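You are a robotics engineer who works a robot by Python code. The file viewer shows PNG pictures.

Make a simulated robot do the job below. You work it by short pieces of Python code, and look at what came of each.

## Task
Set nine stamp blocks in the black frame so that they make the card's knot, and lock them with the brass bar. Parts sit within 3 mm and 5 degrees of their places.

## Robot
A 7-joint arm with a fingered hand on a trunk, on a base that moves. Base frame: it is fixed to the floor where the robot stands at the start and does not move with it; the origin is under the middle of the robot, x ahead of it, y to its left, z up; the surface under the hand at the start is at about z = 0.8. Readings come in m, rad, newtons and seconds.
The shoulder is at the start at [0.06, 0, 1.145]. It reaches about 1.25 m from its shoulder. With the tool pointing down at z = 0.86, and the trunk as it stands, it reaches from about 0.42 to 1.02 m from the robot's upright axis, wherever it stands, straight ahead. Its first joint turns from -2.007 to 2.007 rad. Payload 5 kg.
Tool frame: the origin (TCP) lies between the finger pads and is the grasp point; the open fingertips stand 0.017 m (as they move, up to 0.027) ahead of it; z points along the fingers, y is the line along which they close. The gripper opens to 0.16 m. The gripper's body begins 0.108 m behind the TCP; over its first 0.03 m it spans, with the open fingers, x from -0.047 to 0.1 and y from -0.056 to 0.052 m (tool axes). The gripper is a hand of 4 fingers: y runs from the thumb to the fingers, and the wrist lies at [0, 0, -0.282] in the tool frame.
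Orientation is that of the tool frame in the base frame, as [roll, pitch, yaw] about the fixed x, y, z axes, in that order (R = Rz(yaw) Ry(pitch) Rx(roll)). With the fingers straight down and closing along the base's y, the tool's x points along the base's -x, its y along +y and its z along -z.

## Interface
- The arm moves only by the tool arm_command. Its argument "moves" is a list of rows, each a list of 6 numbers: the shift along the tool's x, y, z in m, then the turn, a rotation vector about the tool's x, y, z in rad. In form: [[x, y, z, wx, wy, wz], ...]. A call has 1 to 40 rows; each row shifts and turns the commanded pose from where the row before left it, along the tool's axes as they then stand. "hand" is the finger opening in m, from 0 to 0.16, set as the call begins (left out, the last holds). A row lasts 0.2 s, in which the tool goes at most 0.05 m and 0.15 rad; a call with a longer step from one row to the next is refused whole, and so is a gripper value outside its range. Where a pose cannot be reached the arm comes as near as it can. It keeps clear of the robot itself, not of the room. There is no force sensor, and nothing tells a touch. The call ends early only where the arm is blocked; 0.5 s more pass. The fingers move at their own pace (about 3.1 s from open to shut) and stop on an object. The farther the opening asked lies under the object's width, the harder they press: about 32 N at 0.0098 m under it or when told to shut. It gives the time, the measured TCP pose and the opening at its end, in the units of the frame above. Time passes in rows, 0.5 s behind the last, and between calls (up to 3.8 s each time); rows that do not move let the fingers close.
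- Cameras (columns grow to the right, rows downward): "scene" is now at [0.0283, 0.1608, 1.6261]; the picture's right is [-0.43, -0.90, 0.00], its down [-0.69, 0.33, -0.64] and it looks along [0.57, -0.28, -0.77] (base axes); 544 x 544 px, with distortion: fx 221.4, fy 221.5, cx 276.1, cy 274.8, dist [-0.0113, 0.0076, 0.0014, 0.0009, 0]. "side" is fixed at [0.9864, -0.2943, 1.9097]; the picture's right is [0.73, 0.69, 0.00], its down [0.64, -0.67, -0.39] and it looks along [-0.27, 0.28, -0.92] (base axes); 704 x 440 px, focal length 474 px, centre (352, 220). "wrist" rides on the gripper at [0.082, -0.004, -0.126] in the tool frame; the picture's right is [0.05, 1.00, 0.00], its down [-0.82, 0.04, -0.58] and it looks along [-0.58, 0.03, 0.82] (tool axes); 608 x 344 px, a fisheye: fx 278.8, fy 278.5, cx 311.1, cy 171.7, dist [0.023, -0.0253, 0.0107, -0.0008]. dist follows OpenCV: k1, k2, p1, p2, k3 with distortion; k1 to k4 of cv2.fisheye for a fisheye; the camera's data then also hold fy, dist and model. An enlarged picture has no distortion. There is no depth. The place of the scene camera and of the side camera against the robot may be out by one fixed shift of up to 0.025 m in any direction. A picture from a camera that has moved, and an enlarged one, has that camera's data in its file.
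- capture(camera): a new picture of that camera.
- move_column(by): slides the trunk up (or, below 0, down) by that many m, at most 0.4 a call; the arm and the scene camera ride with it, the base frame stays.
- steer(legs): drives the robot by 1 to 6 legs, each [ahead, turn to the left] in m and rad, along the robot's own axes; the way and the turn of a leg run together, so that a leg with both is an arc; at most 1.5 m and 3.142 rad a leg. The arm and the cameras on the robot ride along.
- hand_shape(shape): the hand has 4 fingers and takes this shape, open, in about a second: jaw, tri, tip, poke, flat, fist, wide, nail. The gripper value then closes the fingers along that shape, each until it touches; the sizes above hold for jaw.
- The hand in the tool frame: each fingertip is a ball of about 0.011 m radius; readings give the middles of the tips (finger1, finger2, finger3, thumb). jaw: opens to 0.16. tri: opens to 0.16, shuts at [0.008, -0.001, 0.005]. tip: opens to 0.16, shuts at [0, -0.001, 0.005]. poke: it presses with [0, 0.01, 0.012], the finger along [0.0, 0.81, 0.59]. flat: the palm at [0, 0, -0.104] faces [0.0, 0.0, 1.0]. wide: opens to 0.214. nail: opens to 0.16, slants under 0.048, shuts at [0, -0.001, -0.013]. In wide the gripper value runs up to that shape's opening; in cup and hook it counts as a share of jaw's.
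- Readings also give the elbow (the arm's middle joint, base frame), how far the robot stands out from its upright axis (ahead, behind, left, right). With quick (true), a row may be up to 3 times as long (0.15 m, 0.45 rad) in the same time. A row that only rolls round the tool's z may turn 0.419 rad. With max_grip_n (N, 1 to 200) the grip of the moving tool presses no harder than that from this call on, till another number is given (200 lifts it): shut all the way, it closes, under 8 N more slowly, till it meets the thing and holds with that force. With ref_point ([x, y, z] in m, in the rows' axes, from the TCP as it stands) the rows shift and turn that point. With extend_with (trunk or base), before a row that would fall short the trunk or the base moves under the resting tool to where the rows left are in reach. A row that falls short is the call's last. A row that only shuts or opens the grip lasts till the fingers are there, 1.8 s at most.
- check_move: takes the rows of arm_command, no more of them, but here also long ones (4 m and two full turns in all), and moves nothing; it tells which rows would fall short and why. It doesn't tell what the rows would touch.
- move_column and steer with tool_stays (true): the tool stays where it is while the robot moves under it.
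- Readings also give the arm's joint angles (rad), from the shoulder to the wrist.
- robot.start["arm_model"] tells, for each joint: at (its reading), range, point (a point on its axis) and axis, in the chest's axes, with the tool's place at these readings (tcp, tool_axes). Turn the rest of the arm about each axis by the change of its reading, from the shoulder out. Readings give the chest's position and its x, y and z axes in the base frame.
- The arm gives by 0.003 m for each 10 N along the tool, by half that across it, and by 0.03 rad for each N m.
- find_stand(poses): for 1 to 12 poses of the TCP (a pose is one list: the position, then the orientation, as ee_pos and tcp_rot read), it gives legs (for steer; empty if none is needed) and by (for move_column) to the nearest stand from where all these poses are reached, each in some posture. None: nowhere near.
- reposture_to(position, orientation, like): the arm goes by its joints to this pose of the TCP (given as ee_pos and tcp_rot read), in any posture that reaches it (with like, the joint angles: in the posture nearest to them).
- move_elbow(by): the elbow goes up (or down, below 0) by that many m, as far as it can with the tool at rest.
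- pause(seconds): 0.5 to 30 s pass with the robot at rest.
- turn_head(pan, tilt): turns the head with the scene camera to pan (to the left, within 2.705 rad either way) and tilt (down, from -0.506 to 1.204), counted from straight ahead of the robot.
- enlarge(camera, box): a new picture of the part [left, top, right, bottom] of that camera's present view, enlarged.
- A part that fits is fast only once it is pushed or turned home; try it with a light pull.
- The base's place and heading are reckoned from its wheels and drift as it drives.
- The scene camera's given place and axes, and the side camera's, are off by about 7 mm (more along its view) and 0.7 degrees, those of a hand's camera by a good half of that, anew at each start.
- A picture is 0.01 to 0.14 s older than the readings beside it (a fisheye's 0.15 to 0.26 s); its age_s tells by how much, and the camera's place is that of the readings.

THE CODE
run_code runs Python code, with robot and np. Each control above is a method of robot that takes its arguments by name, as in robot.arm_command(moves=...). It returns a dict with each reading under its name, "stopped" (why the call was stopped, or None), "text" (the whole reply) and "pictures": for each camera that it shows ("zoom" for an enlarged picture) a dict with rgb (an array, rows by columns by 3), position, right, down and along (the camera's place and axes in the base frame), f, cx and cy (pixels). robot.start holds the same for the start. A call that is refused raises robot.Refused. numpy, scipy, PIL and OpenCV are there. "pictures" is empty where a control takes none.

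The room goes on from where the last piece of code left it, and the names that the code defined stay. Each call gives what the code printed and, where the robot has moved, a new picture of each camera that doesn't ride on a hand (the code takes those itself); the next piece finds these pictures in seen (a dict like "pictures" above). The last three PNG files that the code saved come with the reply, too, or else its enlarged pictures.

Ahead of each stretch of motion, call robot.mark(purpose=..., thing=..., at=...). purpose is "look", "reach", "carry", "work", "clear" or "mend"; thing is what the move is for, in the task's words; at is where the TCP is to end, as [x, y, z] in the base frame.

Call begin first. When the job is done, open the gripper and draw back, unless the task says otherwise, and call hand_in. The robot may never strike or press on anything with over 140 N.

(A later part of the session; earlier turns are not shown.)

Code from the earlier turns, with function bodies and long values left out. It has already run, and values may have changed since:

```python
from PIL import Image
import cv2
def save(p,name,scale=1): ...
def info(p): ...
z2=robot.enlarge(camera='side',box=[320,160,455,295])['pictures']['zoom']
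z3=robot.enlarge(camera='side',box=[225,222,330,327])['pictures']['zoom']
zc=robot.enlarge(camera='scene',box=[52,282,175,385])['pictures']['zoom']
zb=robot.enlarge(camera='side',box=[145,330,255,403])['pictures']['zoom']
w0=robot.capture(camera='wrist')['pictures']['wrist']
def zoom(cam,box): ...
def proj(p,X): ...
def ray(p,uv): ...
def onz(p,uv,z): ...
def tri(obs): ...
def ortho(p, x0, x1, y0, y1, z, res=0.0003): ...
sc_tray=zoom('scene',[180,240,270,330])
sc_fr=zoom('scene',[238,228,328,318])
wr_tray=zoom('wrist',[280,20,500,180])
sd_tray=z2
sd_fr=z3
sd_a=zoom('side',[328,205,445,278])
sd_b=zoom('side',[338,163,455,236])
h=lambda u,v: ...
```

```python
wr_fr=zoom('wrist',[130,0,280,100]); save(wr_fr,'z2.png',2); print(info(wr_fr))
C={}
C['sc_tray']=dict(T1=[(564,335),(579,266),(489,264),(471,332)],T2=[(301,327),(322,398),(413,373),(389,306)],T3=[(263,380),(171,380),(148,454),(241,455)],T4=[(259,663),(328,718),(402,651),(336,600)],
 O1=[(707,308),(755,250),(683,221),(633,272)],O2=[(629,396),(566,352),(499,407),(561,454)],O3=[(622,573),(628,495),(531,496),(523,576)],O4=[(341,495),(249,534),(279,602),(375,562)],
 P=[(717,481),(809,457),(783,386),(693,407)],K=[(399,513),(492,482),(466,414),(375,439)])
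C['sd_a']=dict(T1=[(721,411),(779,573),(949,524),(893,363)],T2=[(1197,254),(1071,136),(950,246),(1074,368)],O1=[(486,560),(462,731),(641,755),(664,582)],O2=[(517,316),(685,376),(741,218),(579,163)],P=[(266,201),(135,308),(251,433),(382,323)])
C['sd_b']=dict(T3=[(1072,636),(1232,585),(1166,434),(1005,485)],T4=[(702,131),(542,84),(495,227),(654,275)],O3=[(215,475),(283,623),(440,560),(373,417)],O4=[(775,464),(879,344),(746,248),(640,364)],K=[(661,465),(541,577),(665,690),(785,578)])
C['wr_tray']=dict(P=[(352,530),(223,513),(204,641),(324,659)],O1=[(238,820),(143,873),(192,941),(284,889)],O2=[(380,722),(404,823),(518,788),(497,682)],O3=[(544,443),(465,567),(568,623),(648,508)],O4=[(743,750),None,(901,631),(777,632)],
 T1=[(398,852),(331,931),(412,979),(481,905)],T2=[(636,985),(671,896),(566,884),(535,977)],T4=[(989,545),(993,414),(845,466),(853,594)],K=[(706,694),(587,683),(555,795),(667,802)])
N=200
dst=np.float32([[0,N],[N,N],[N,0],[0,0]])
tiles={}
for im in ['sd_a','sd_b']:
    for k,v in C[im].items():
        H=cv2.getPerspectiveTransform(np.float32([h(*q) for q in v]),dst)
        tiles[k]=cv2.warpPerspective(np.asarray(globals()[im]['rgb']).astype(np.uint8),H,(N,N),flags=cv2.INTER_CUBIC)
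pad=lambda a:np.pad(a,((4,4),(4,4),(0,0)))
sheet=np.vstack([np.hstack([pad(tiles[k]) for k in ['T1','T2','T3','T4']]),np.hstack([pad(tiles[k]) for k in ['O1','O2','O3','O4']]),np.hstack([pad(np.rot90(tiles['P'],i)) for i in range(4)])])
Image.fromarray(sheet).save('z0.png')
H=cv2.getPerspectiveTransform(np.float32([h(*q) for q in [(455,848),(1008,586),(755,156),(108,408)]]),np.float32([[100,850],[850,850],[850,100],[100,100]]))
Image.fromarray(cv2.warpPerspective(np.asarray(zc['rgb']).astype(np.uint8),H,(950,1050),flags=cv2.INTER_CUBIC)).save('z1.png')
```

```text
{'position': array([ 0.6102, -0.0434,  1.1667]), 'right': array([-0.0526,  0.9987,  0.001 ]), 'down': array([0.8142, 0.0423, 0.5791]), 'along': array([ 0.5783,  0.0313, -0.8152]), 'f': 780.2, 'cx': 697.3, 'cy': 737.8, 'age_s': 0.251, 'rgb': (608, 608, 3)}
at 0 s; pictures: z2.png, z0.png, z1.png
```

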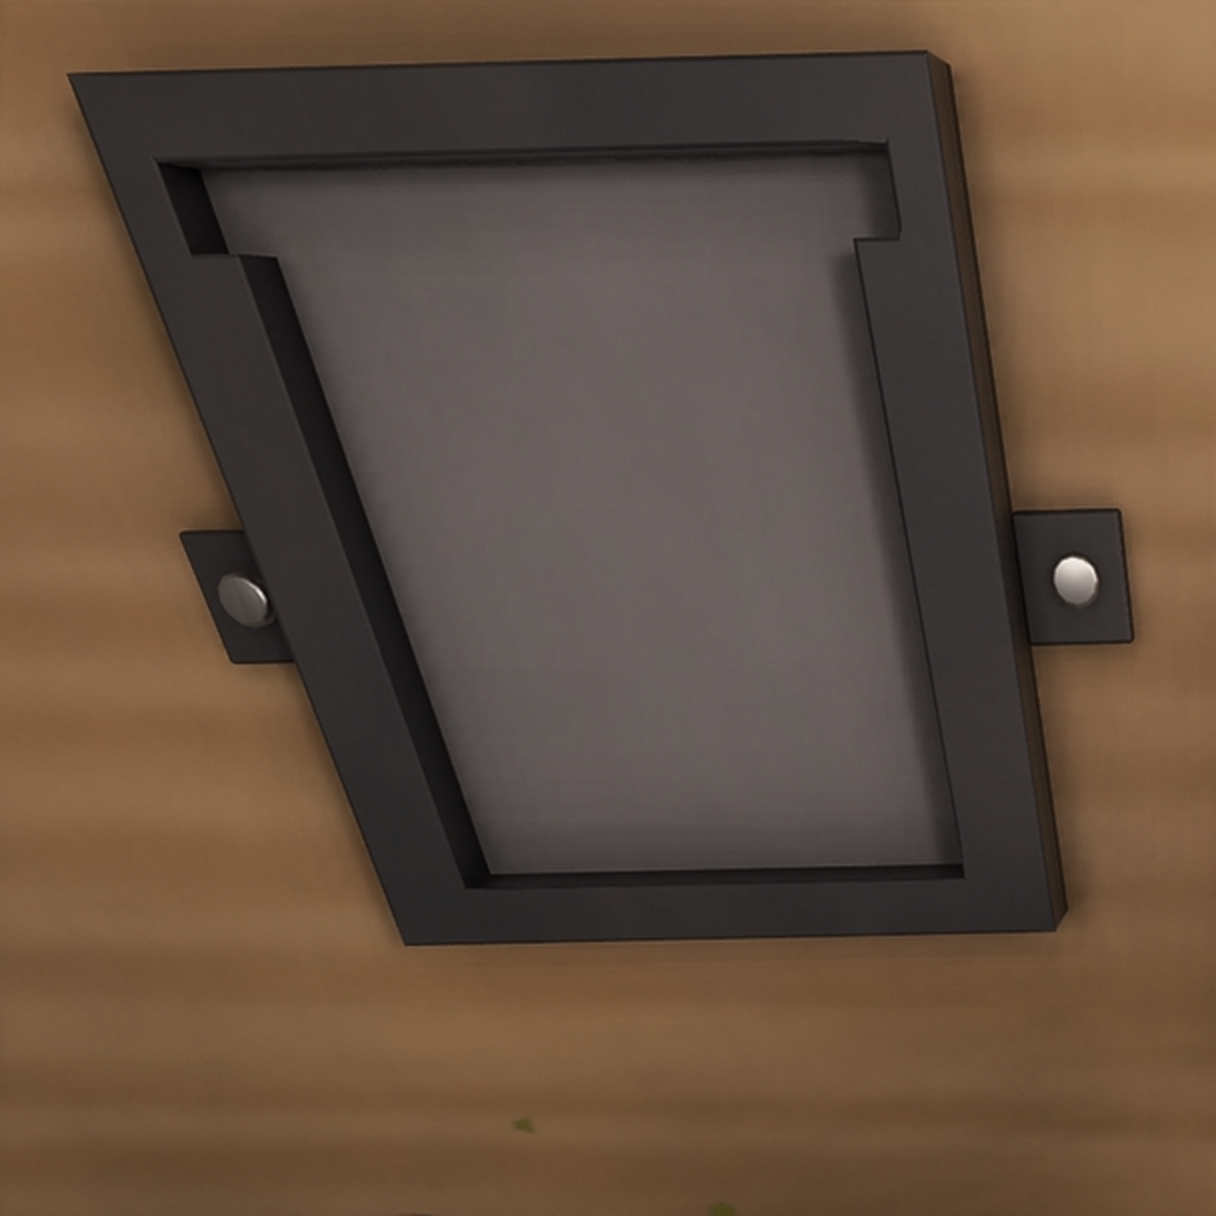

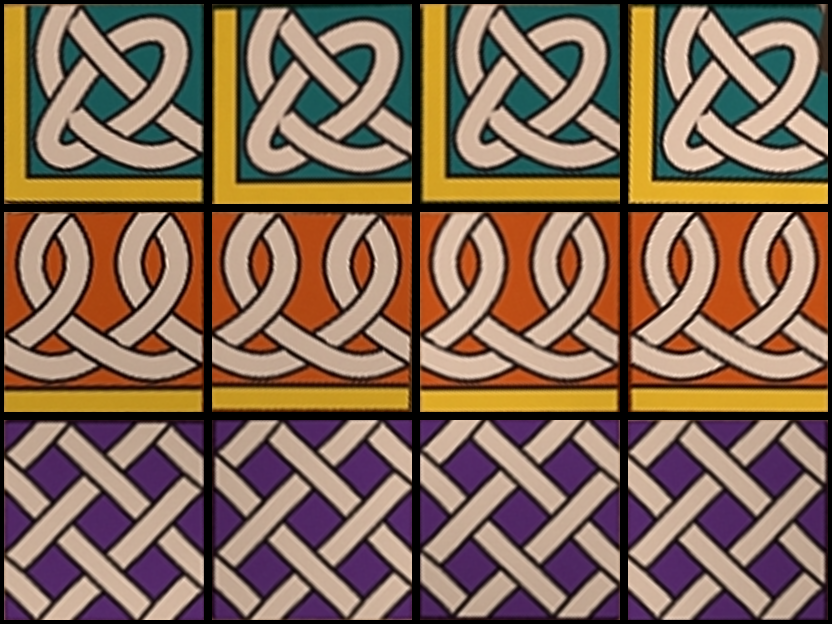

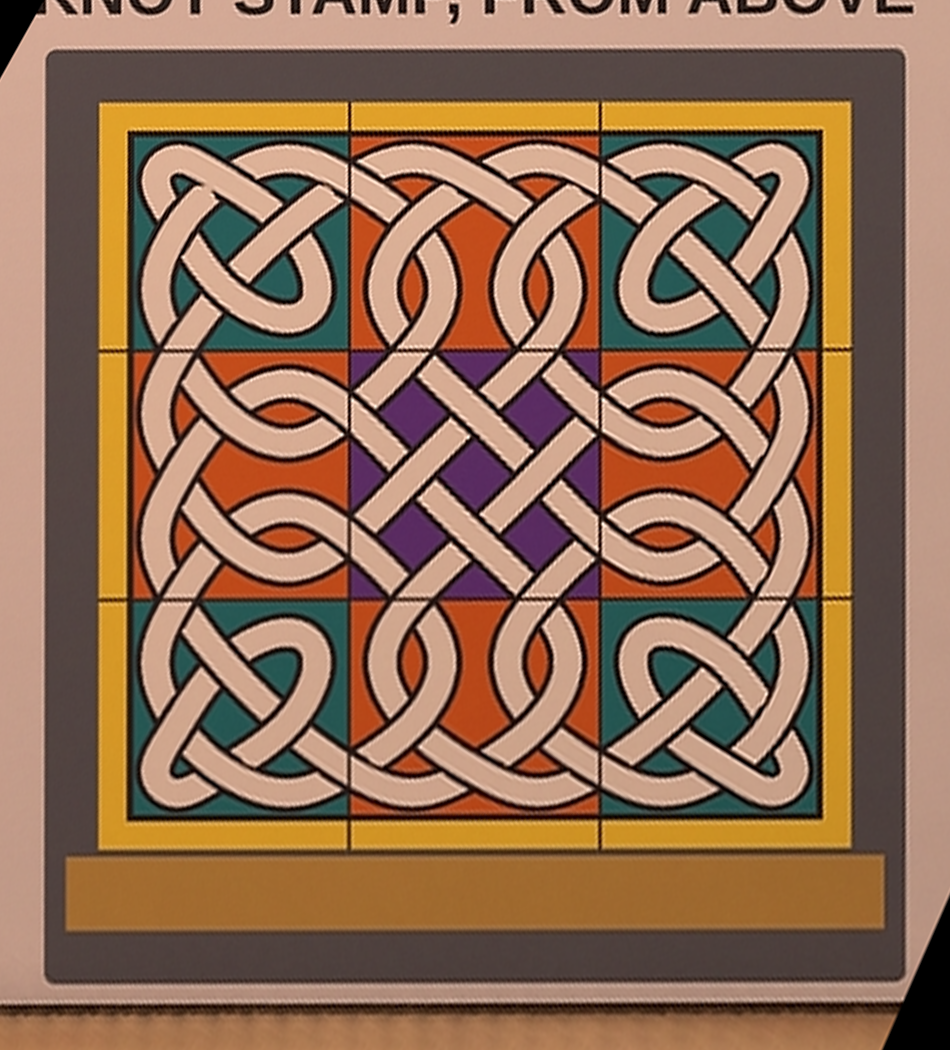

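```python
from scipy.spatial.transform import Rotation as Rot
from scipy.optimize import least_squares
from scipy.ndimage import map_coordinates, gaussian_filter
def camof(name): return {'sc':'scene','sd':'side','wr':'wrist'}[name[:2]]
def corr(p,d):
    R=np.array([p['right'],p['down'],p['along']]).T
    U,_,Vt=np.linalg.svd(R);R=U@Vt
    q=dict(p);R2=R@Rot.from_rotvec(d[3:6]).as_matrix()
    q['position']=p['position']+R@d[:3];q['right'],q['down'],q['along']=R2.T
    return q
def Rz(a): return np.array([[np.cos(a),-np.sin(a),0],[np.sin(a),np.cos(a),0],[0,0,1]])
SQ=np.array([[-1,1],[-1,-1],[1,-1],[1,1]])*0.5   # corner0 near-left, 1 near-right, 2 far-right, 3 far-left ; yaw 0: orange's yellow faces -x ; teal's yellow faces -x and +y
def blk(x,y,a,s,z): return np.c_[SQ*s,np.zeros(4)]@Rz(a).T+[x,y,z]
# frame: origin at middle of far inner wall, u = +x-ish (away), v = left
def frame_pts(M,z=None):
    x,y,a=M['F'];wi,L,Ls,ws,wo,uf,un=M['Fd'];z=M['Fz'][0] if z is None else z
    P=dict(ifl=(0,wi/2),ifr=(0,-wi/2),stl=(-Ls,wi/2),str=(-Ls,-wi/2),sfl=(-Ls,ws/2),sfr=(-Ls,-ws/2),snl=(-L,ws/2),snr=(-L,-ws/2),ofl=(uf,wo/2),ofr=(uf,-wo/2),onl=(-un,wo/2),onr=(-un,-wo/2))
    return {k:Rz(a)@np.array([v[0],v[1],0])+[x,y,z] for k,v in P.items()}
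FC={'sc_fr':dict(onl=(484,722),onr=(803,568),ofr=(604,340),ofl=(300,473),ifl=(353,475),ifr=(582,374),stl=(492,659),sfl=(474,667),snl=(485,683),str=(729,546),sfr=(747,538),snr=(767,558)),
'sd_fr':dict(onl=(696,84),onr=(344,454),ofr=(727,781),ofl=(1072,389),ifl=(999,409),ifr=(737,701),stl=(717,177),sfl=(733,156),snl=(704,130),str=(450,461),sfr=(431,481),snr=(396,455)),
'wr_fr':dict(onl=(927,50),onr=(67,73),ofr=(405,945),ofl=(1056,931),ifl=(964,877),ifr=(466,888),stl=(854,239),sfl=(901,238),snl=(887,140),str=(238,254),sfr=(191,254),snr=(157,161))}
FB={'sc_fr':[('ifr',1,(581,392)),('onl',2,(486,748)),('onr',2,(801,594))],'wr_fr':[('ifr',1,(490,874)),('str',1,(277,258)),('snr',1,(202,169)),('onl',2,(950,65)),('ofl',2,(1068,909))]}
BB={'sc_tray':[('P',0,(727,514)),('P',1,(811,488)),('O3',3,(535,611)),('O3',0,(629,606)),('T4',1,(340,747)),('K',0,(414,545)),('O1',0,(712,343)),('T3',3,(254,488))],'wr_tray':[('O3',0,(525,429)),('T4',2,(811,452)),('K',1,(569,659)),('O2',3,(481,660)),('T1',0,(388,824)),('P',1,(221,496))]}
names=['P','K','O1','O2','O3','O4','T1','T2','T3','T4']
M={'scene':np.zeros(6),'side':np.zeros(6),'wrist':np.zeros(6),'s':np.array([0.032]),'zb':np.array([0.825,0.805]),'F':np.array([0.69,-0.16,0.0]),'Fd':np.array([0.099,0.11,0.098,0.11,0.13,0.012,0.122]),'Fz':np.array([0.814,0.804,0.80])}
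for k in names:
    X=onz(sc_tray,[h(*q) for q in C['sc_tray'][k]],0.825);d=X[3]+X[2]-X[0]-X[1]
    M[k]=np.r_[X.mean(0)[:2],np.arctan2(d[1],d[0])]
def fit(M,keys,fun,**kw):
    x0=np.concatenate([M[k] for k in keys]);ix=np.cumsum([0]+[len(M[k]) for k in keys])
    def un(x):
        Q=dict(M)
        for i,k in enumerate(keys): Q[k]=x[ix[i]:ix[i+1]]
        return Q
    r=least_squares(lambda x:fun(un(x)),x0,x_scale=0.001,**kw)
    cov=np.linalg.pinv(r.jac.T@r.jac)
    sd=np.sqrt(np.abs(np.diag(cov)))
    return un(r.x),r,{k:sd[ix[i]:ix[i+1]] for i,k in enumerate(keys)}
def priors(M):
    return np.r_[M['scene'][:3]/0.015,M['scene'][3:]/0.008,M['side'][:3]/0.015,M['side'][3:]/0.008,M['wrist'][:3]/0.003,M['wrist'][3:]/0.005]
def res0(M):
    r=[priors(M)]
    for im,D in C.items():
        p=corr(globals()[im],M[camof(im)])
        for k,v in D.items():
            uv=proj(p,blk(*M[k],M['s'][0],M['zb'][0]))
            for i,q in enumerate(v):
                if q is not None and not(im=='sd_b' and k=='T4' and i==2): r.append((uv[i]-h(*q))/0.6)
    F=frame_pts(M)
    for im,D in FC.items():
        p=corr(globals()[im],M[camof(im)])
        for k,q in D.items(): r.append((proj(p,F[k])[0]-h(*q))/0.6)
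    for im,L in FB.items():
        p=corr(globals()[im],M[camof(im)])
        for k,i,q in L: r.append((proj(p,np.r_[F[k][:2],M['Fz'][i]])[0]-h(*q))/0.6)
    for im,L in BB.items():
        p=corr(globals()[im],M[camof(im)])
        for k,i,q in L: r.append((proj(p,blk(*M[k],M['s'][0],M['zb'][1])[i])[0]-h(*q))/0.6)
    return np.concatenate(r)
M,r,sd=fit(M,list(M),res0,loss='soft_l1')
np.set_printoptions(precision=4,suppress=True,linewidth=160)
print(np.sqrt(np.mean(r.fun**2)),np.abs(r.fun).max())
for k in M: print(k,M[k],'+-',sd[k])
```

```text
1.4372822444458795 9.786619808986455
scene [ 0.0086 -0.0128  0.0094 -0.0031  0.0021  0.0124] +- [0.0048 0.0049 0.0118 0.0024 0.0036 0.0036]
side [-0.0026  0.0125 -0.0076 -0.0017  0.0069 -0.0052] +- [0.0052 0.0049 0.0138 0.0027 0.0035 0.0042]
wrist [ 0.001  -0.0005 -0.0002 -0.0053  0.0042  0.0006] +- [0.0031 0.003  0.003  0.0021 0.0031 0.0037]
s [0.0364] +- [0.0006]
zb [0.8202 0.7988] +- [0.0068 0.0071]
F [ 0.7121 -0.1855  0.0749] +- [0.0035 0.004  0.0046]
Fd [0.1109 0.1234 0.1104 0.1279 0.147  0.0121 0.1351] +- [0.0018 0.002  0.0018 0.0021 0.0024 0.0003 0.0022]
Fz [0.8098 0.7977 0.7933] +- [0.007  0.0071 0.0072]
P [ 0.7042  0.0019 -0.0832] +- [0.0034 0.0033 0.0061]
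K [ 0.7456  0.1174 -0.0283] +- [0.0039 0.0042 0.0068]
O1 [ 0.799  -0.0087  0.6216] +- [0.0043 0.0034 0.0072]
O2 [0.7521 0.0625 1.9767] +- [0.0039 0.0037 0.0071]
O3 [0.686  0.0789 1.1603] +- [0.0034 0.0038 0.0068]
O4 [ 0.7259  0.1704 -3.0743] +- [0.0037 0.0048 0.007 ]
T1 [0.8115 0.0592 1.0542] +- [0.0045 0.0037 0.0066]
T2 [ 0.8155  0.1287 -1.6252] +- [0.0046 0.0044 0.0073]
T3 [0.808  0.1911 2.6612] +- [0.0046 0.0051 0.0071]
T4 [ 0.6729  0.1776 -1.1347] +- [0.0034 0.0048 0.0066]
at 0 s; pictures: none, as the robot has not moved
```

```python
wr_bar=zoom('wrist',[35,40,105,100]); sc_bar=zoom('scene',[285,205,375,295]); sd_bar=zoom('side',[142,330,259,403])
save(wr_bar,'z0.png',2);save(sc_bar,'z1.png',2);save(sd_bar,'z2.png',2)
print(info(wr_bar))
```

```text
{'position': array([ 0.6102, -0.0434,  1.1667]), 'right': array([-0.0526,  0.9987,  0.001 ]), 'down': array([0.8142, 0.0423, 0.5791]), 'along': array([ 0.5783,  0.0313, -0.8152]), 'f': 764.4, 'cx': 1318.3, 'cy': 742.3, 'age_s': 0.251, 'rgb': (608, 608, 3)}
at 0 s; pictures: z0.png, z1.png, z2.png
```

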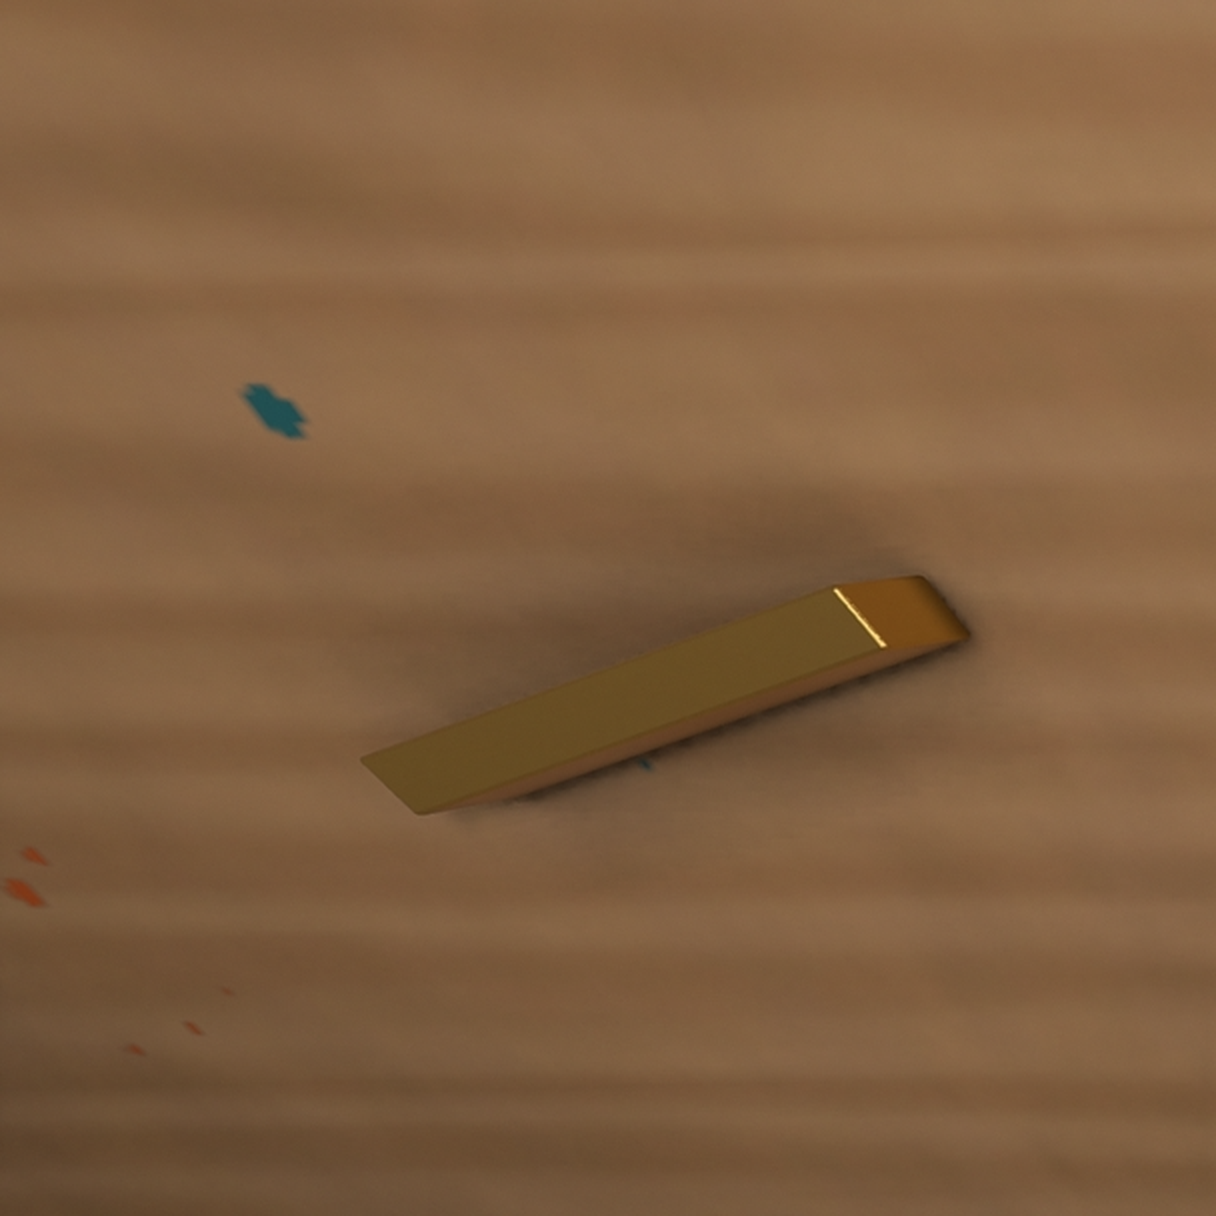

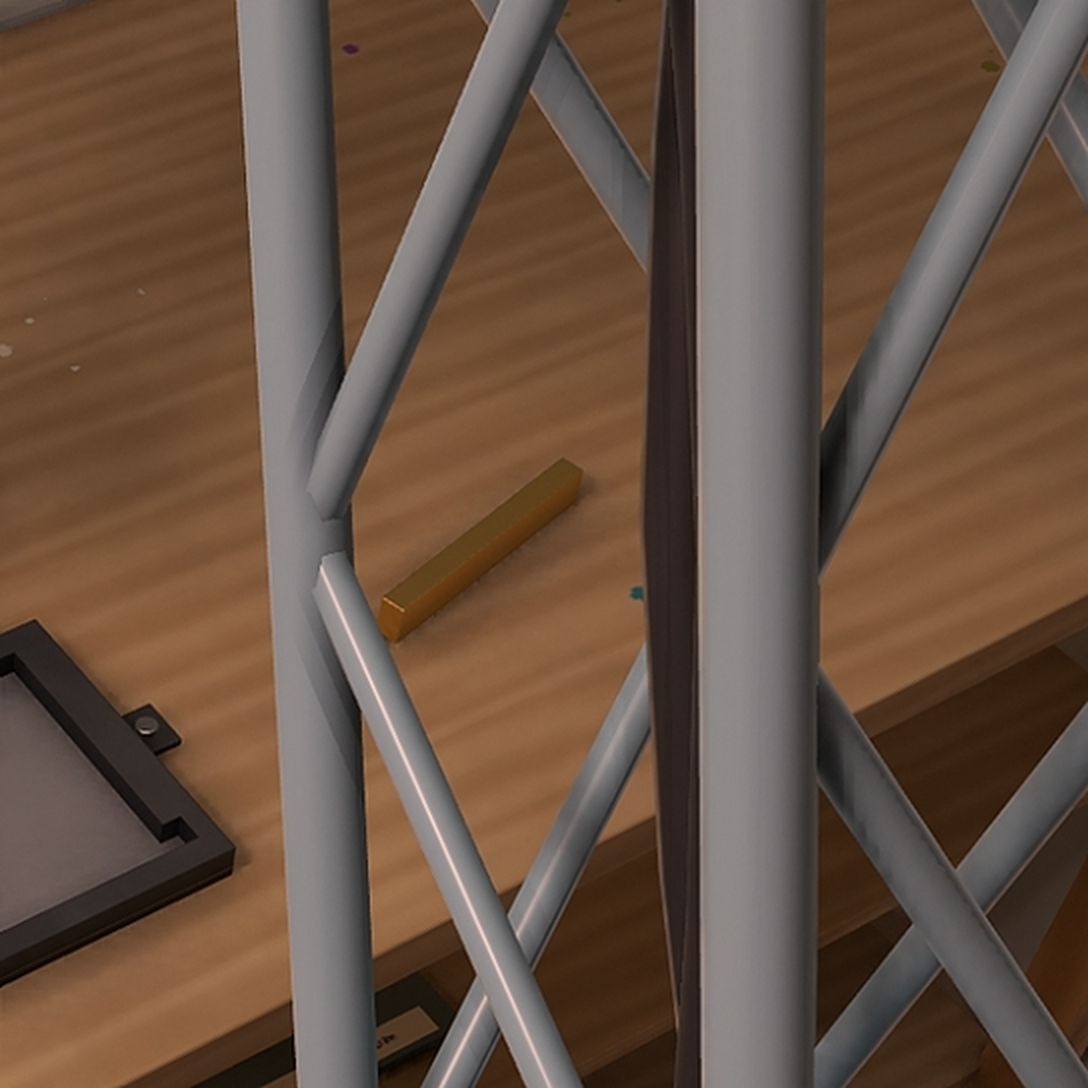

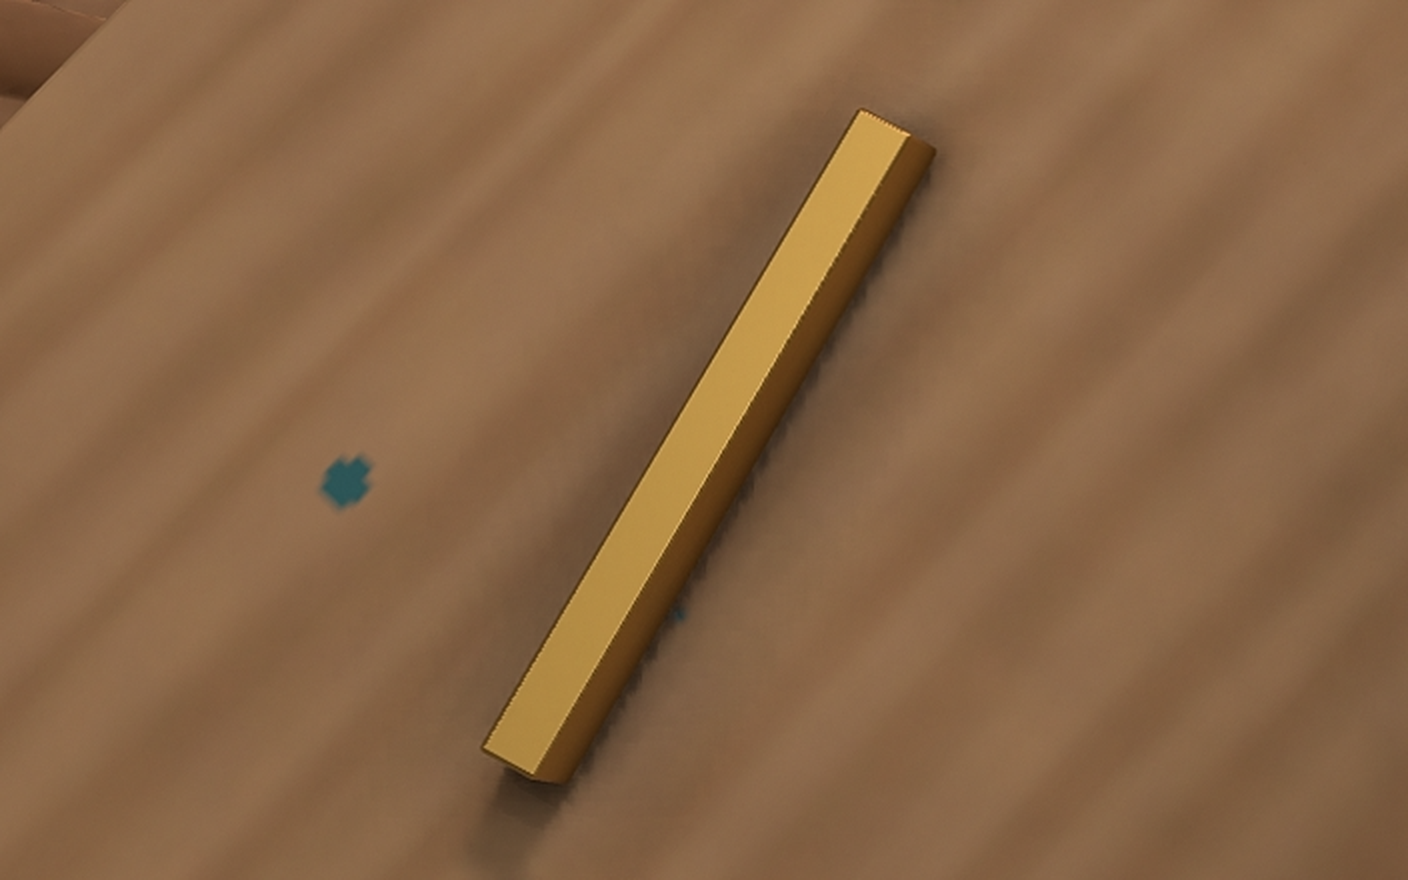

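```python
def RGB(p): return np.asarray(p['rgb']).astype(np.float32)
# card template
zc2=zoom('scene',[62,292,168,372])
cs=np.array([h(*q) for q in [(455,848),(1008,586),(755,156),(108,408)]])
cs2=proj(zc2,zc2['position']+ray(zc,cs))
TN=120;MG=20
def refine_card():
    H=cv2.getPerspectiveTransform(np.float32(cs2),np.float32([[MG-.5,MG+3*TN-.5],[MG+3*TN-.5,MG+3*TN-.5],[MG+3*TN-.5,MG-.5],[MG-.5,MG-.5]]))
    S=2*MG+3*TN
    for it in range(6):
        A=cv2.warpPerspective(RGB(zc2),H,(S,S),flags=cv2.INTER_CUBIC)
        T=np.mean([np.rot90(A,i) for i in range(4)],0).astype(np.float32)
        m=np.zeros((S,S),np.uint8);m[MG+3:-MG-3,MG+3:-MG-3]=255
        W=np.eye(3,dtype=np.float32)
        cc,W=cv2.findTransformECC(T[...,1].copy(),A[...,1].copy(),W,cv2.MOTION_HOMOGRAPHY,(3,100,1e-7),m,3)
        H=np.linalg.inv(W)@H
    return T,cc
CT,cc=refine_card();print(cc)
g=CT[...,0]
prof=g[MG+2:MG+10].mean(0);print(np.round(prof[MG-5:MG+5]),np.round(prof[MG+TN-5:MG+TN+5]),np.round(prof[MG+2*TN-5:MG+2*TN+5]))
Image.fromarray(np.clip(CT,0,255).astype(np.uint8)).resize((800,800),Image.LANCZOS).save('z0.png')
# bar rough
pw=corr(wr_bar,M['wrist']);ps=corr(sc_bar,M['scene']);pd=corr(sd_bar,M['side'])
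for a,b,c in [((835,586),(403,611),(861,107)),((887,648),(382,598),(911,134)),((360,759),(584,471),(481,749)),((419,815),(564,458),(535,778))]:
    print(tri([(pw,h(*a)),(ps,h(*b)),(pd,h(*c))]))
print(tri([(pw,h(923,575)),(ps,h(399,641))]),tri([(pw,h(970,636)),(pd,h(937,151))]))
```

```text
0.9966302244663157
[103.  94.  84.  77.  96. 201. 220. 212. 214. 214.] [215. 212. 219. 225.  80. 111. 229. 217. 213. 215.] [215. 213. 221. 215.  73. 126. 233. 214. 214. 215.]
(array([ 0.661 , -0.3986,  0.812 ]), [np.float64(0.00044566476285727065), np.float64(0.0001449818510690458), np.float64(0.00036574012292245697)])
(array([ 0.6717, -0.3952,  0.8118]), [np.float64(0.0005344013966734769), np.float64(0.00022223425860627883), np.float64(0.0005593387655961917)])
(array([ 0.6992, -0.5197,  0.811 ]), [np.float64(0.0007421366506896342), np.float64(0.0002891715961555174), np.float64(0.0005946314868307474)])
(array([ 0.7101, -0.5162,  0.8111]), [np.float64(0.0008256049785829587), np.float64(0.00035566584991538613), np.float64(0.0005329227122246727)])
(array([ 0.6616, -0.4001,  0.7915]), [np.float64(0.0005236392310312087), np.float64(0.0005236392310312304)]) (array([ 0.672 , -0.3954,  0.7926]), [np.float64(0.0004318264375541253), np.float64(0.0004318264375544137)])
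at 0 s; pictures: z0.png
```

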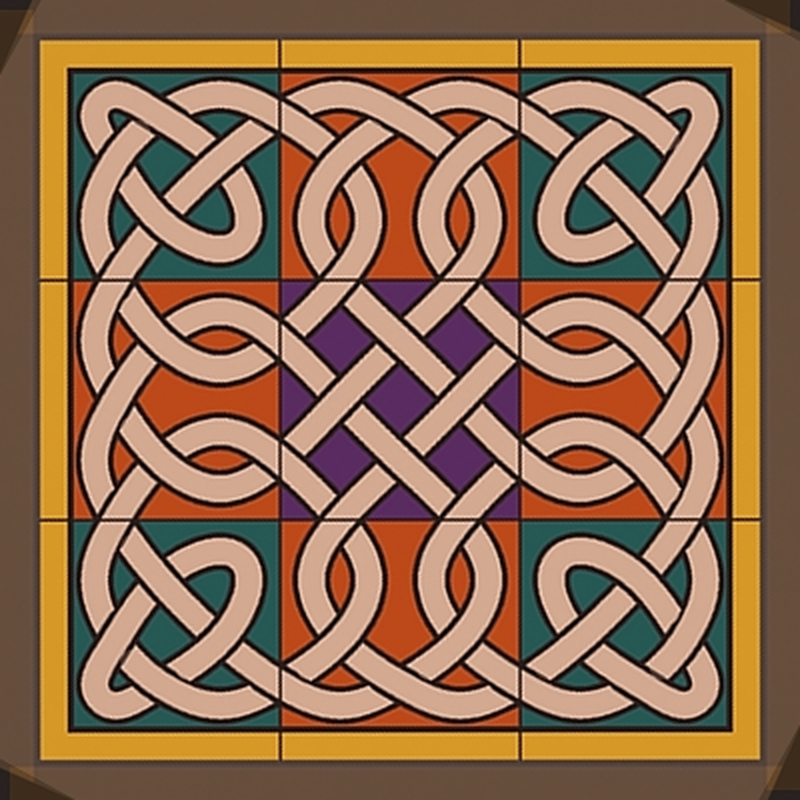

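```python
TPL={'T':CT[MG+2*TN:MG+3*TN,MG:MG+TN],'O':CT[MG+2*TN:MG+3*TN,MG+TN:MG+2*TN],'P':CT[MG+TN:MG+2*TN,MG+TN:MG+2*TN]}
TC=np.float32([[-.5,TN-.5],[TN-.5,TN-.5],[TN-.5,-.5],[-.5,-.5]])
def track(p,kind,uv0,sig=(6,3,1.2),mask=None):
    img=RGB(p);uv=np.array(uv0,float);T0=TPL[kind]
    yy,xx=np.mgrid[3:TN-3,3:TN-3];xn=(xx-59.5)/60;yn=(yy-59.5)/60
    wgt=None
    for s in sig:
        T=gaussian_filter(T0,(s,s,0),mode='nearest')
        gy,gx=np.gradient(T,axis=(0,1))
        Tm=T[yy,xx].reshape(-1,3);gxm=gx[yy,xx].reshape(-1,3);gym=gy[yy,xx].reshape(-1,3)
        x=xn.ravel();y=yn.ravel();o=np.ones_like(x);z=0*x
        Jx=np.c_[x,y,o,z,z,z,-x*x,-x*y];Jy=np.c_[z,z,z,x,y,o,-x*y,-y*y]
        w=np.ones(len(x)) if wgt is None else wgt
        for it in range(14):
            H=cv2.getPerspectiveTransform(np.float32(uv),TC)
            A=cv2.warpPerspective(img,H,(TN,TN),flags=cv2.INTER_CUBIC,borderMode=cv2.BORDER_CONSTANT)
            A=gaussian_filter(A,(s,s,0),mode='nearest')[yy,xx].reshape(-1,3)
            B=np.c_[Tm,o]
            K=np.linalg.lstsq(B*np.sqrt(w)[:,None],A*np.sqrt(w)[:,None],rcond=None)[0]
            e=A-B@K
            en=np.sqrt(gaussian_filter((e**2).sum(1).reshape(xx.shape),3)).ravel()
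            sc=np.percentile(en,40)*1.8+1e-3
            w=1/(1+(en/sc)**4)
            GX=gxm@K[:3];GY=gym@K[:3]
            J=GX[:,:,None]*Jx[:,None,:]+GY[:,:,None]*Jy[:,None,:]
            J=J*np.sqrt(w)[:,None,None]
            J=J.reshape(-1,8);ee=(e*np.sqrt(w)[:,None]).ravel()
            if s>4: d=np.r_[np.linalg.lstsq(J[:,:6],ee,rcond=None)[0],0,0]
            else: d=np.linalg.lstsq(J,ee,rcond=None)[0]
            cx=(TC[:,0]-59.5)/60;cy=(TC[:,1]-59.5)/60;oo=np.ones(4);zz=np.zeros(4)
            dx=np.c_[cx,cy,oo,zz,zz,zz,-cx*cx,-cx*cy]@d;dy=np.c_[zz,zz,zz,cx,cy,oo,-cx*cy,-cy*cy]@d
            uv=cv2.perspectiveTransform((TC-np.c_[dx,dy]).astype(np.float64).reshape(-1,1,2),np.linalg.inv(H)).reshape(-1,2)
            if max(np.abs(dx).max(),np.abs(dy).max())<0.01: break
        wgt=w
    q=1-np.sum(w*(e**2).sum(1))/np.sum(w*((A-np.average(A,0,w))**2).sum(1))
    return uv,q,w.mean()
OBS=[]
for im,D in C.items():
    for k,v in D.items():
        if k=='K' or None in v: continue
        uv0=np.array([h(*q) for q in v])
        uv,q,wm=track(globals()[im],k[0],uv0)
        print(im,k,round(q,3),round(wm,2),np.round((uv-uv0).ravel(),1))
        OBS.append((im,k,uv))
```

```text
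sc_tray T1 0.962 0.84 [-2.6 -1.2 -1.3  0.5  0.5 -0.2 -0.7 -1.6]
sc_tray T2 0.967 0.81 [-0.5  2.1 -1.7 -2.1 -2.1 -3.3  0.1 -0.7]
sc_tray T3 0.969 0.83 [-0.9  0.3 -0.2 -0.4 -0.6 -2.2 -1.  -2.1]
sc_tray T4 0.978 0.81 [-0.9 -0.5 -3.3 -1.9 -1.5 -0.6 -0.5 -0.4]
sc_tray O1 0.941 0.83 [-1.7 -0.4 -0.7 -0.1 -0.8 -0.3 -1.1  2.3]
sc_tray O2 0.948 0.83 [-0.7  0.3  0.7 -0.3 -1.  -1.6 -1.9 -2. ]
sc_tray O3 0.959 0.86 [-1.  -1.2 -0.  -0.2  1.   1.3  0.1 -0.8]
sc_tray O4 0.96 0.8 [-0.  -0.9 -0.1 -1.4 -0.1 -2.  -1.5 -1.7]
sc_tray P 0.977 0.85 [-0.2 -1.5 -0.9 -3.1 -1.1 -0.5 -0.3  2. ]
sd_a T1 0.998 0.78 [ 1.3 -1.   0.6 -1.3  0.5 -1.  -0.6 -0.5]
sd_a T2 0.997 0.81 [ 0.4 -0.5  0.1 -0.5 -0.1 -0.6  1.2 -1.7]
sd_a O1 0.997 0.8 [-0.7 -0.9 -0.4 -1.2  0.5 -0.6 -0.5  0.4]
sd_a O2 0.996 0.78 [-0.5 -1.6 -1.4 -1.6  0.1  1.1 -1.2 -0.6]
sd_a P 0.994 0.77 [-0.2 -1.  -1.  -0.7 -0.6 -1.2  0.1 -0.8]
sd_b T3 0.997 0.82 [-0.  -1.4  0.2 -1.3 -0.3  0.   0.8 -0.7]
sd_b T4 0.997 0.79 [-0.   0.5  0.1 -0.4 -2.  -1.9 -0.9 -0.9]
sd_b O3 0.994 0.86 [-0.3 -0.2 -0.4 -1.4  0.5 -0.3 -0.4 -0.9]
sd_b O4 0.996 0.8 [ 0.3 -1.1  0.3  0.1 -0.5 -0.9  0.2 -0.9]
wr_tray P 0.99 0.83 [ 0.1  1.3  0.8  0.3 -0.5  0.9 -0.6  0.2]
wr_tray O1 0.983 0.82 [-4.3 -5.3 -4.2 -5.  -0.4  0.1 -0.5  1.6]
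wr_tray O2 0.986 0.84 [-0.   0.2  0.3  0.1 -0.6  0.4  0.4  1.1]
wr_tray O3 0.992 0.8 [ 0.1 -0.6 -0.3 -0.1 -1.   0.6  0.7 -0.6]
wr_tray T1 0.986 0.81 [ 0.1  1.2 -0.3  1.1 -0.5  0.6 -0.2  0.4]
wr_tray T2 0.986 0.78 [-1.1  0.4  0.2  0.9  0.8  1.9  0.  -0.2]
wr_tray T4 0.994 0.76 [ 0.1  0.8 -0.  -0.1  1.8  0.9  0.3  0.2]
at 0 s; pictures: none, as the robot has not moved
```

```python
_proj=proj;_ray=ray
def proj(p,X): return _proj(p,X)-0.5
def ray(p,uv): return _ray(p,np.asarray(uv,float)+0.5)
FE=[('ifl','ifr'),('ifl','stl'),('ifr','str'),('stl','sfl'),('str','sfr'),('sfl','snl'),('sfr','snr'),('snl','snr'),('ofl','ofr'),('ofl','onl'),('ofr','onr'),('onl','onr')]
def bar_pts(M,key='B'):
    x,y,a=M[key][:3];L,w,z=M['Bd']
    return np.array([[-w/2,L/2,0],[-w/2,-L/2,0],[w/2,-L/2,0],[w/2,L/2,0]])@Rz(a).T+[x,y,z]
def edges3d(M):
    F=frame_pts(M);G=frame_pts(M,M['Fz'][1]);E={}
    for a,b in FE: E['F',a,b]=(F[a],F[b])
    for a,b in FE[:8]: E['G',a,b]=(G[a],G[b])
    if 'B' in M:
        B=bar_pts(M)
        for i in range(4): E['B',i]=(B[i],B[(i+1)%4])
    return E
def meas_edge(p,A,B,rng=3.0,seg=14,t0=0.08,t1=0.92,mincon=0.03):
    img=np.log(RGB(p)+12);Hh,Ww=img.shape[:2]
    if min((A-p['position'])@p['along'],(B-p['position'])@p['along'])<0.01: return []
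    a,b=proj(p,[A,B]);L=np.linalg.norm(b-a);d=(b-a)/L;n=np.array([-d[1],d[0]])
    if L>6000: return []
    out=[];ns=max(1,int(L*(t1-t0)/seg));ts=np.linspace(t0,t1,ns+1)
    o=np.arange(-rng-2,rng+2.01,0.25)
    for i in range(ns):
        s=np.linspace(ts[i],ts[i+1],10)*L
        P=a+s[:,None,None]*d+o[None,:,None]*n
        if P[...,0].min()<1 or P[...,1].min()<1 or P[...,0].max()>Ww-2 or P[...,1].max()>Hh-2: continue
        pr=np.stack([map_coordinates(img[...,c],[P[...,1],P[...,0]],order=1).mean(0) for c in range(3)],1)
        g=np.linalg.norm(gaussian_filter(pr,(3,0),order=(1,0),mode='nearest'),axis=1)*4
        j=8+np.argmax(g[8:-8])
        if g[j]<mincon or j in(8,len(g)-9): continue
        off=o[j]+0.25*0.5*(g[j-1]-g[j+1])/(g[j-1]-2*g[j]+g[j+1])
        out.append(a+s.mean()*d+off*n)
    return out
def linedist(p,A,B,pts):
    a,b=proj(p,[A,B]);d=(b-a)/np.linalg.norm(b-a)
    return (np.asarray(pts)-a)@np.array([-d[1],d[0]])
def floor_visible(p,M,a,b):
    F=frame_pts(M);m=(F[a]+F[b])/2;d=F[b]-F[a];n=np.array([-d[1],d[0],0]);n/=np.linalg.norm(n)
    c=(F['ifl']+F['ifr']+F['snl']+F['snr'])/4
    if (c-m)@n<0:n=-n
    if a in('stl','str'): n=-Rz(M['F'][2])[:,0]
    v=p['position']-m
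    return (v@n)/v[2]>0.2
M['B']=np.array([0.6855,-0.4574,0.306]);M['Bd']=np.array([0.127,0.0112,0.8115])
def gather(M,ims,rng=3):
    E=edges3d(M);EO=[]
    for im in ims:
        p=corr(globals()[im],M[camof(im)])
        for k,(A,B) in E.items():
            if k[0]=='G' and (not floor_visible(p,M,k[1],k[2]) or np.linalg.norm(A-B)<0.05): continue
            pts=meas_edge(p,A,B,rng)
            if pts: EO.append((im,k,np.array(pts)))
    return EO
def res1(M,detail=False):
    r=[priors(M)];P={};E=edges3d(M)
    def cam(im):
        if im not in P:P[im]=corr(globals()[im],M[camof(im)])
        return P[im]
    for im,k,uv in OBS:
        e=(proj(cam(im),blk(*M[k],M['s'][0],M['zb'][0]))-uv).ravel();r.append(e/0.4)
        if detail: print(im,k,np.round(e,1))
    for im,k,pts in EO:
        e=linedist(cam(im),*E[k],pts);r.append(e/0.5/np.sqrt(max(1,len(e)/3)))
        if detail: print(im,k,len(e),round(np.median(e),2),round(e.std(),2))
    return np.concatenate(r)
eims=['sc_fr','sd_f1','sd_f2','wr_fr','sc_bar','sd_bar','wr_bar']
for rng in (4,3,2.5):
    EO=gather(M,eims,rng)
    M,r,sd=fit(M,[k for k in M if k!='K'],res1,loss='soft_l1')
    print(np.sqrt(np.mean(r.fun**2)))
res1(M,True)
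for k in sd: print(k,M[k],'+-',sd[k])
```

```text
0.43396786258024517
0.44832281814813413
0.4440691391056484
sc_tray T1 [-0.1 -0.1  0.1 -0.  -0.1 -0.1  0.2 -0. ]
sc_tray T2 [ 0.1 -0.1 -0.1 -0.1  0.1 -0.  -0.1  0. ]
sc_tray T3 [-0.  -0.1  0.1 -0.1 -0.1 -0.   0.  -0. ]
sc_tray T4 [-0.  -0.  -0.1  0.1  0.  -0.  -0.   0.1]
sc_tray O1 [ 0.1  0.  -0.   0.1 -0.   0.1  0.   0.1]
sc_tray O2 [ 0.   0.  -0.   0.   0.1 -0.1  0.1  0.1]
sc_tray O3 [ 0.   0.1 -0.   0.1  0.   0.1 -0.1  0.1]
sc_tray O4 [-0.1  0.  -0.  -0.1 -0.  -0.   0.   0. ]
sc_tray P [ 0.2 -0.   0.   0.1  0.1  0.  -0.   0.1]
sd_a T1 [-0.  -0.  -0.1 -0.  -0.  -0.   0.  -0.1]
sd_a T2 [ 0.1 -0.2  0.1 -0.2 -0.1 -0.1 -0.  -0.1]
sd_a O1 [-0.   0.1 -0.   0.1 -0.1 -0.   0.   0. ]
sd_a O2 [ 0.  0. -0. -0. -0. -0.  0. -0.]
sd_a P [-0.   0.1  0.   0.1 -0.1  0.1  0.  -0. ]
sd_b T3 [-0.1  0.   0.  -0.1  0.1 -0.1 -0.1  0. ]
sd_b T4 [ 0.  -0.   0.1  0.   0.   0.1  0.  -0.1]
sd_b O3 [-0.   0.2 -0.1  0.2  0.   0.1  0.   0.1]
sd_b O4 [-0.1  0.  -0.  -0.   0.  -0.  -0.   0.1]
wr_tray P [ 0.1 -0.   0.2  0.   0.1 -0.   0.1 -0. ]
wr_tray O1 [0.  0.1 0.1 0.1 0.  0.1 0.1 0.1]
wr_tray O2 [ 0.1  0.1  0.   0.  -0.1  0.   0.  -0. ]
wr_tray O3 [ 0.1  0.   0.2 -0.1  0.1 -0.   0.1 -0.1]
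wr_tray T1 [ 0.   0.1 -0.   0.1 -0.   0.1 -0.   0.1]
wr_tray T2 [-0.2  0.  -0.2  0.1 -0.1  0.  -0.1  0.1]
wr_tray T4 [-0.1 -0.1 -0.1 -0.   0.  -0.  -0.1 -0.1]
sc_fr ('F', 'ifl', 'ifr') 7 0.25 0.04
sc_fr ('F', 'ifl', 'stl') 6 -0.55 0.38
sc_fr ('F', 'ifr', 'str') 6 0.2 0.03
sc_fr ('F', 'stl', 'sfl') 1 -0.26 0.0
sc_fr ('F', 'str', 'sfr') 1 0.18 0.0
sc_fr ('F', 'sfl', 'snl') 1 -0.09 0.0
sc_fr ('F', 'sfr', 'snr') 1 0.35 0.0
sc_fr ('F', 'snl', 'snr') 9 -0.4 0.06
sc_fr ('F', 'ofl', 'ofr') 9 -0.11 0.05
sc_fr ('F', 'ofl', 'onl') 9 0.09 0.13
sc_fr ('F', 'ofr', 'onr') 9 -0.49 0.19
sc_fr ('F', 'onl', 'onr') 10 -0.04 0.05
sc_fr ('G', 'ifl', 'ifr') 7 -0.17 0.04
sc_fr ('G', 'ifr', 'str') 6 -0.11 0.03
sc_fr ('B', 0) 3 0.36 0.11
sc_fr ('B', 2) 4 0.8 0.05
sc_fr ('B', 3) 1 0.95 0.0
sd_f1 ('F', 'ifl', 'ifr') 15 0.0 0.08
sd_f1 ('F', 'ifl', 'stl') 15 0.05 0.05
sd_f1 ('F', 'ifr', 'str') 13 0.04 0.03
sd_f1 ('F', 'stl', 'sfl') 1 1.14 0.0
sd_f1 ('F', 'str', 'sfr') 1 0.41 0.0
sd_f1 ('F', 'sfl', 'snl') 1 -0.51 0.0
sd_f1 ('F', 'sfr', 'snr') 1 -0.93 0.0
sd_f1 ('F', 'snl', 'snr') 19 -0.13 0.08
sd_f1 ('F', 'ofl', 'ofr') 15 0.18 0.04
sd_f1 ('F', 'ofl', 'onl') 20 0.25 0.66
sd_f1 ('F', 'ofr', 'onr') 13 0.05 0.1
sd_f1 ('F', 'onl', 'onr') 21 0.16 0.03
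sd_f1 ('G', 'snl', 'snr') 19 -0.14 0.03
sd_f2 ('F', 'ifl', 'ifr') 17 -0.0 0.05
sd_f2 ('F', 'ifl', 'stl') 11 0.04 0.09
sd_f2 ('F', 'ifr', 'str') 16 0.11 0.04
sd_f2 ('F', 'str', 'sfr') 1 0.37 0.0
sd_f2 ('F', 'sfr', 'snr') 1 -0.98 0.0
sd_f2 ('F', 'snl', 'snr') 13 -0.18 0.11
sd_f2 ('F', 'ofl', 'ofr') 22 0.18 0.04
sd_f2 ('F', 'ofl', 'onl') 9 0.25 0.78
sd_f2 ('F', 'ofr', 'onr') 21 0.08 0.16
sd_f2 ('F', 'onl', 'onr') 12 0.13 0.04
sd_f2 ('G', 'snl', 'snr') 13 -0.17 0.02
wr_fr ('F', 'ifl', 'ifr') 15 -0.24 0.08
wr_fr ('F', 'ifl', 'stl') 19 0.77 0.04
wr_fr ('F', 'ifr', 'str') 20 0.47 0.04
wr_fr ('F', 'stl', 'sfl') 1 1.89 0.0
wr_fr ('F', 'str', 'sfr') 1 0.15 0.0
wr_fr ('F', 'sfl', 'snl') 2 0.52 0.01
wr_fr ('F', 'sfr', 'snr') 3 0.44 0.04
wr_fr ('F', 'snl', 'snr') 21 0.53 0.16
wr_fr ('F', 'ofl', 'ofr') 19 -0.37 0.03
wr_fr ('F', 'ofl', 'onl') 26 -0.91 0.22
wr_fr ('F', 'ofr', 'onr') 27 -0.85 0.49
wr_fr ('F', 'onl', 'onr') 25 -0.26 0.09
wr_fr ('G', 'ifl', 'ifr') 14 0.21 0.03
wr_fr ('G', 'ifr', 'str') 19 -0.17 0.07
sc_bar ('F', 'ifr', 'str') 6 0.35 0.04
sc_bar ('F', 'str', 'sfr') 1 0.59 0.0
sc_bar ('F', 'sfr', 'snr') 1 0.42 0.0
sc_bar ('F', 'snl', 'snr') 6 -0.01 0.03
sc_bar ('F', 'ofr', 'onr') 9 -0.36 0.21
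sc_bar ('F', 'onl', 'onr') 7 0.39 0.04
sc_bar ('G', 'ifr', 'str') 6 0.04 0.02
sc_bar ('B', 0) 6 0.79 0.15
sc_bar ('B', 1) 1 0.56 0.0
sc_bar ('B', 2) 6 0.37 0.11
sc_bar ('B', 3) 1 0.97 0.0
sd_bar ('B', 0) 22 -0.71 0.26
sd_bar ('B', 1) 1 0.18 0.0
sd_bar ('B', 2) 22 -0.6 0.16
sd_bar ('B', 3) 1 0.27 0.0
wr_bar ('B', 0) 15 0.21 0.31
wr_bar ('B', 1) 2 -0.28 0.01
wr_bar ('B', 2) 14 -0.27 1.13
wr_bar ('B', 3) 2 -0.56 0.13
scene [ 0.008  -0.0078  0.0112  0.0027  0.0026  0.0121] +- [0.0043 0.0045 0.0118 0.0013 0.003  0.0033]
side [ 0.003   0.0209 -0.0065  0.0054  0.002  -0.0036] +- [0.0043 0.0043 0.0138 0.0014 0.0022 0.0039]
wrist [ 0.0008 -0.0005 -0.0005 -0.0057  0.0032  0.0005] +- [0.0031 0.003  0.003  0.0014 0.0026 0.0035]
s [0.0361] +- [0.0006]
zb [ 0.8214 78.5871] +- [0.0068 0.    ]
F [ 0.7123 -0.1856  0.0739] +- [0.0035 0.0039 0.0043]
Fd [0.1111 0.1239 0.1106 0.1281 0.1466 0.0118 0.1354] +- [0.0018 0.002  0.0018 0.0021 0.0024 0.0002 0.0022]
Fz [0.8109 0.7985 7.7327] +- [0.0069 0.0071 0.    ]
P [ 0.7044  0.0015 -0.0852] +- [0.0034 0.0032 0.005 ]
O1 [ 0.7992 -0.0093  0.6192] +- [0.0043 0.0033 0.005 ]
O2 [0.7523 0.0619 1.9626] +- [0.0039 0.0036 0.005 ]
O3 [0.6861 0.0782 1.1579] +- [0.0033 0.0037 0.005 ]
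O4 [ 0.7263  0.1697 -3.0792] +- [0.0037 0.0047 0.0053]
T1 [0.8119 0.0588 1.0516] +- [0.0045 0.0036 0.005 ]
T2 [ 0.8158  0.1281 -1.6276] +- [0.0046 0.0043 0.0051]
T3 [0.8082 0.1902 2.6602] +- [0.0046 0.005  0.0053]
T4 [ 0.6731  0.177  -1.1436] +- [0.0034 0.0047 0.0049]
B [ 0.6857 -0.4569  0.3112] +- [0.0037 0.0074 0.0047]
Bd [0.1256 0.0111 0.8133] +- [0.002  0.0002 0.0069]
at 0 s; pictures: none, as the robot has not moved
```

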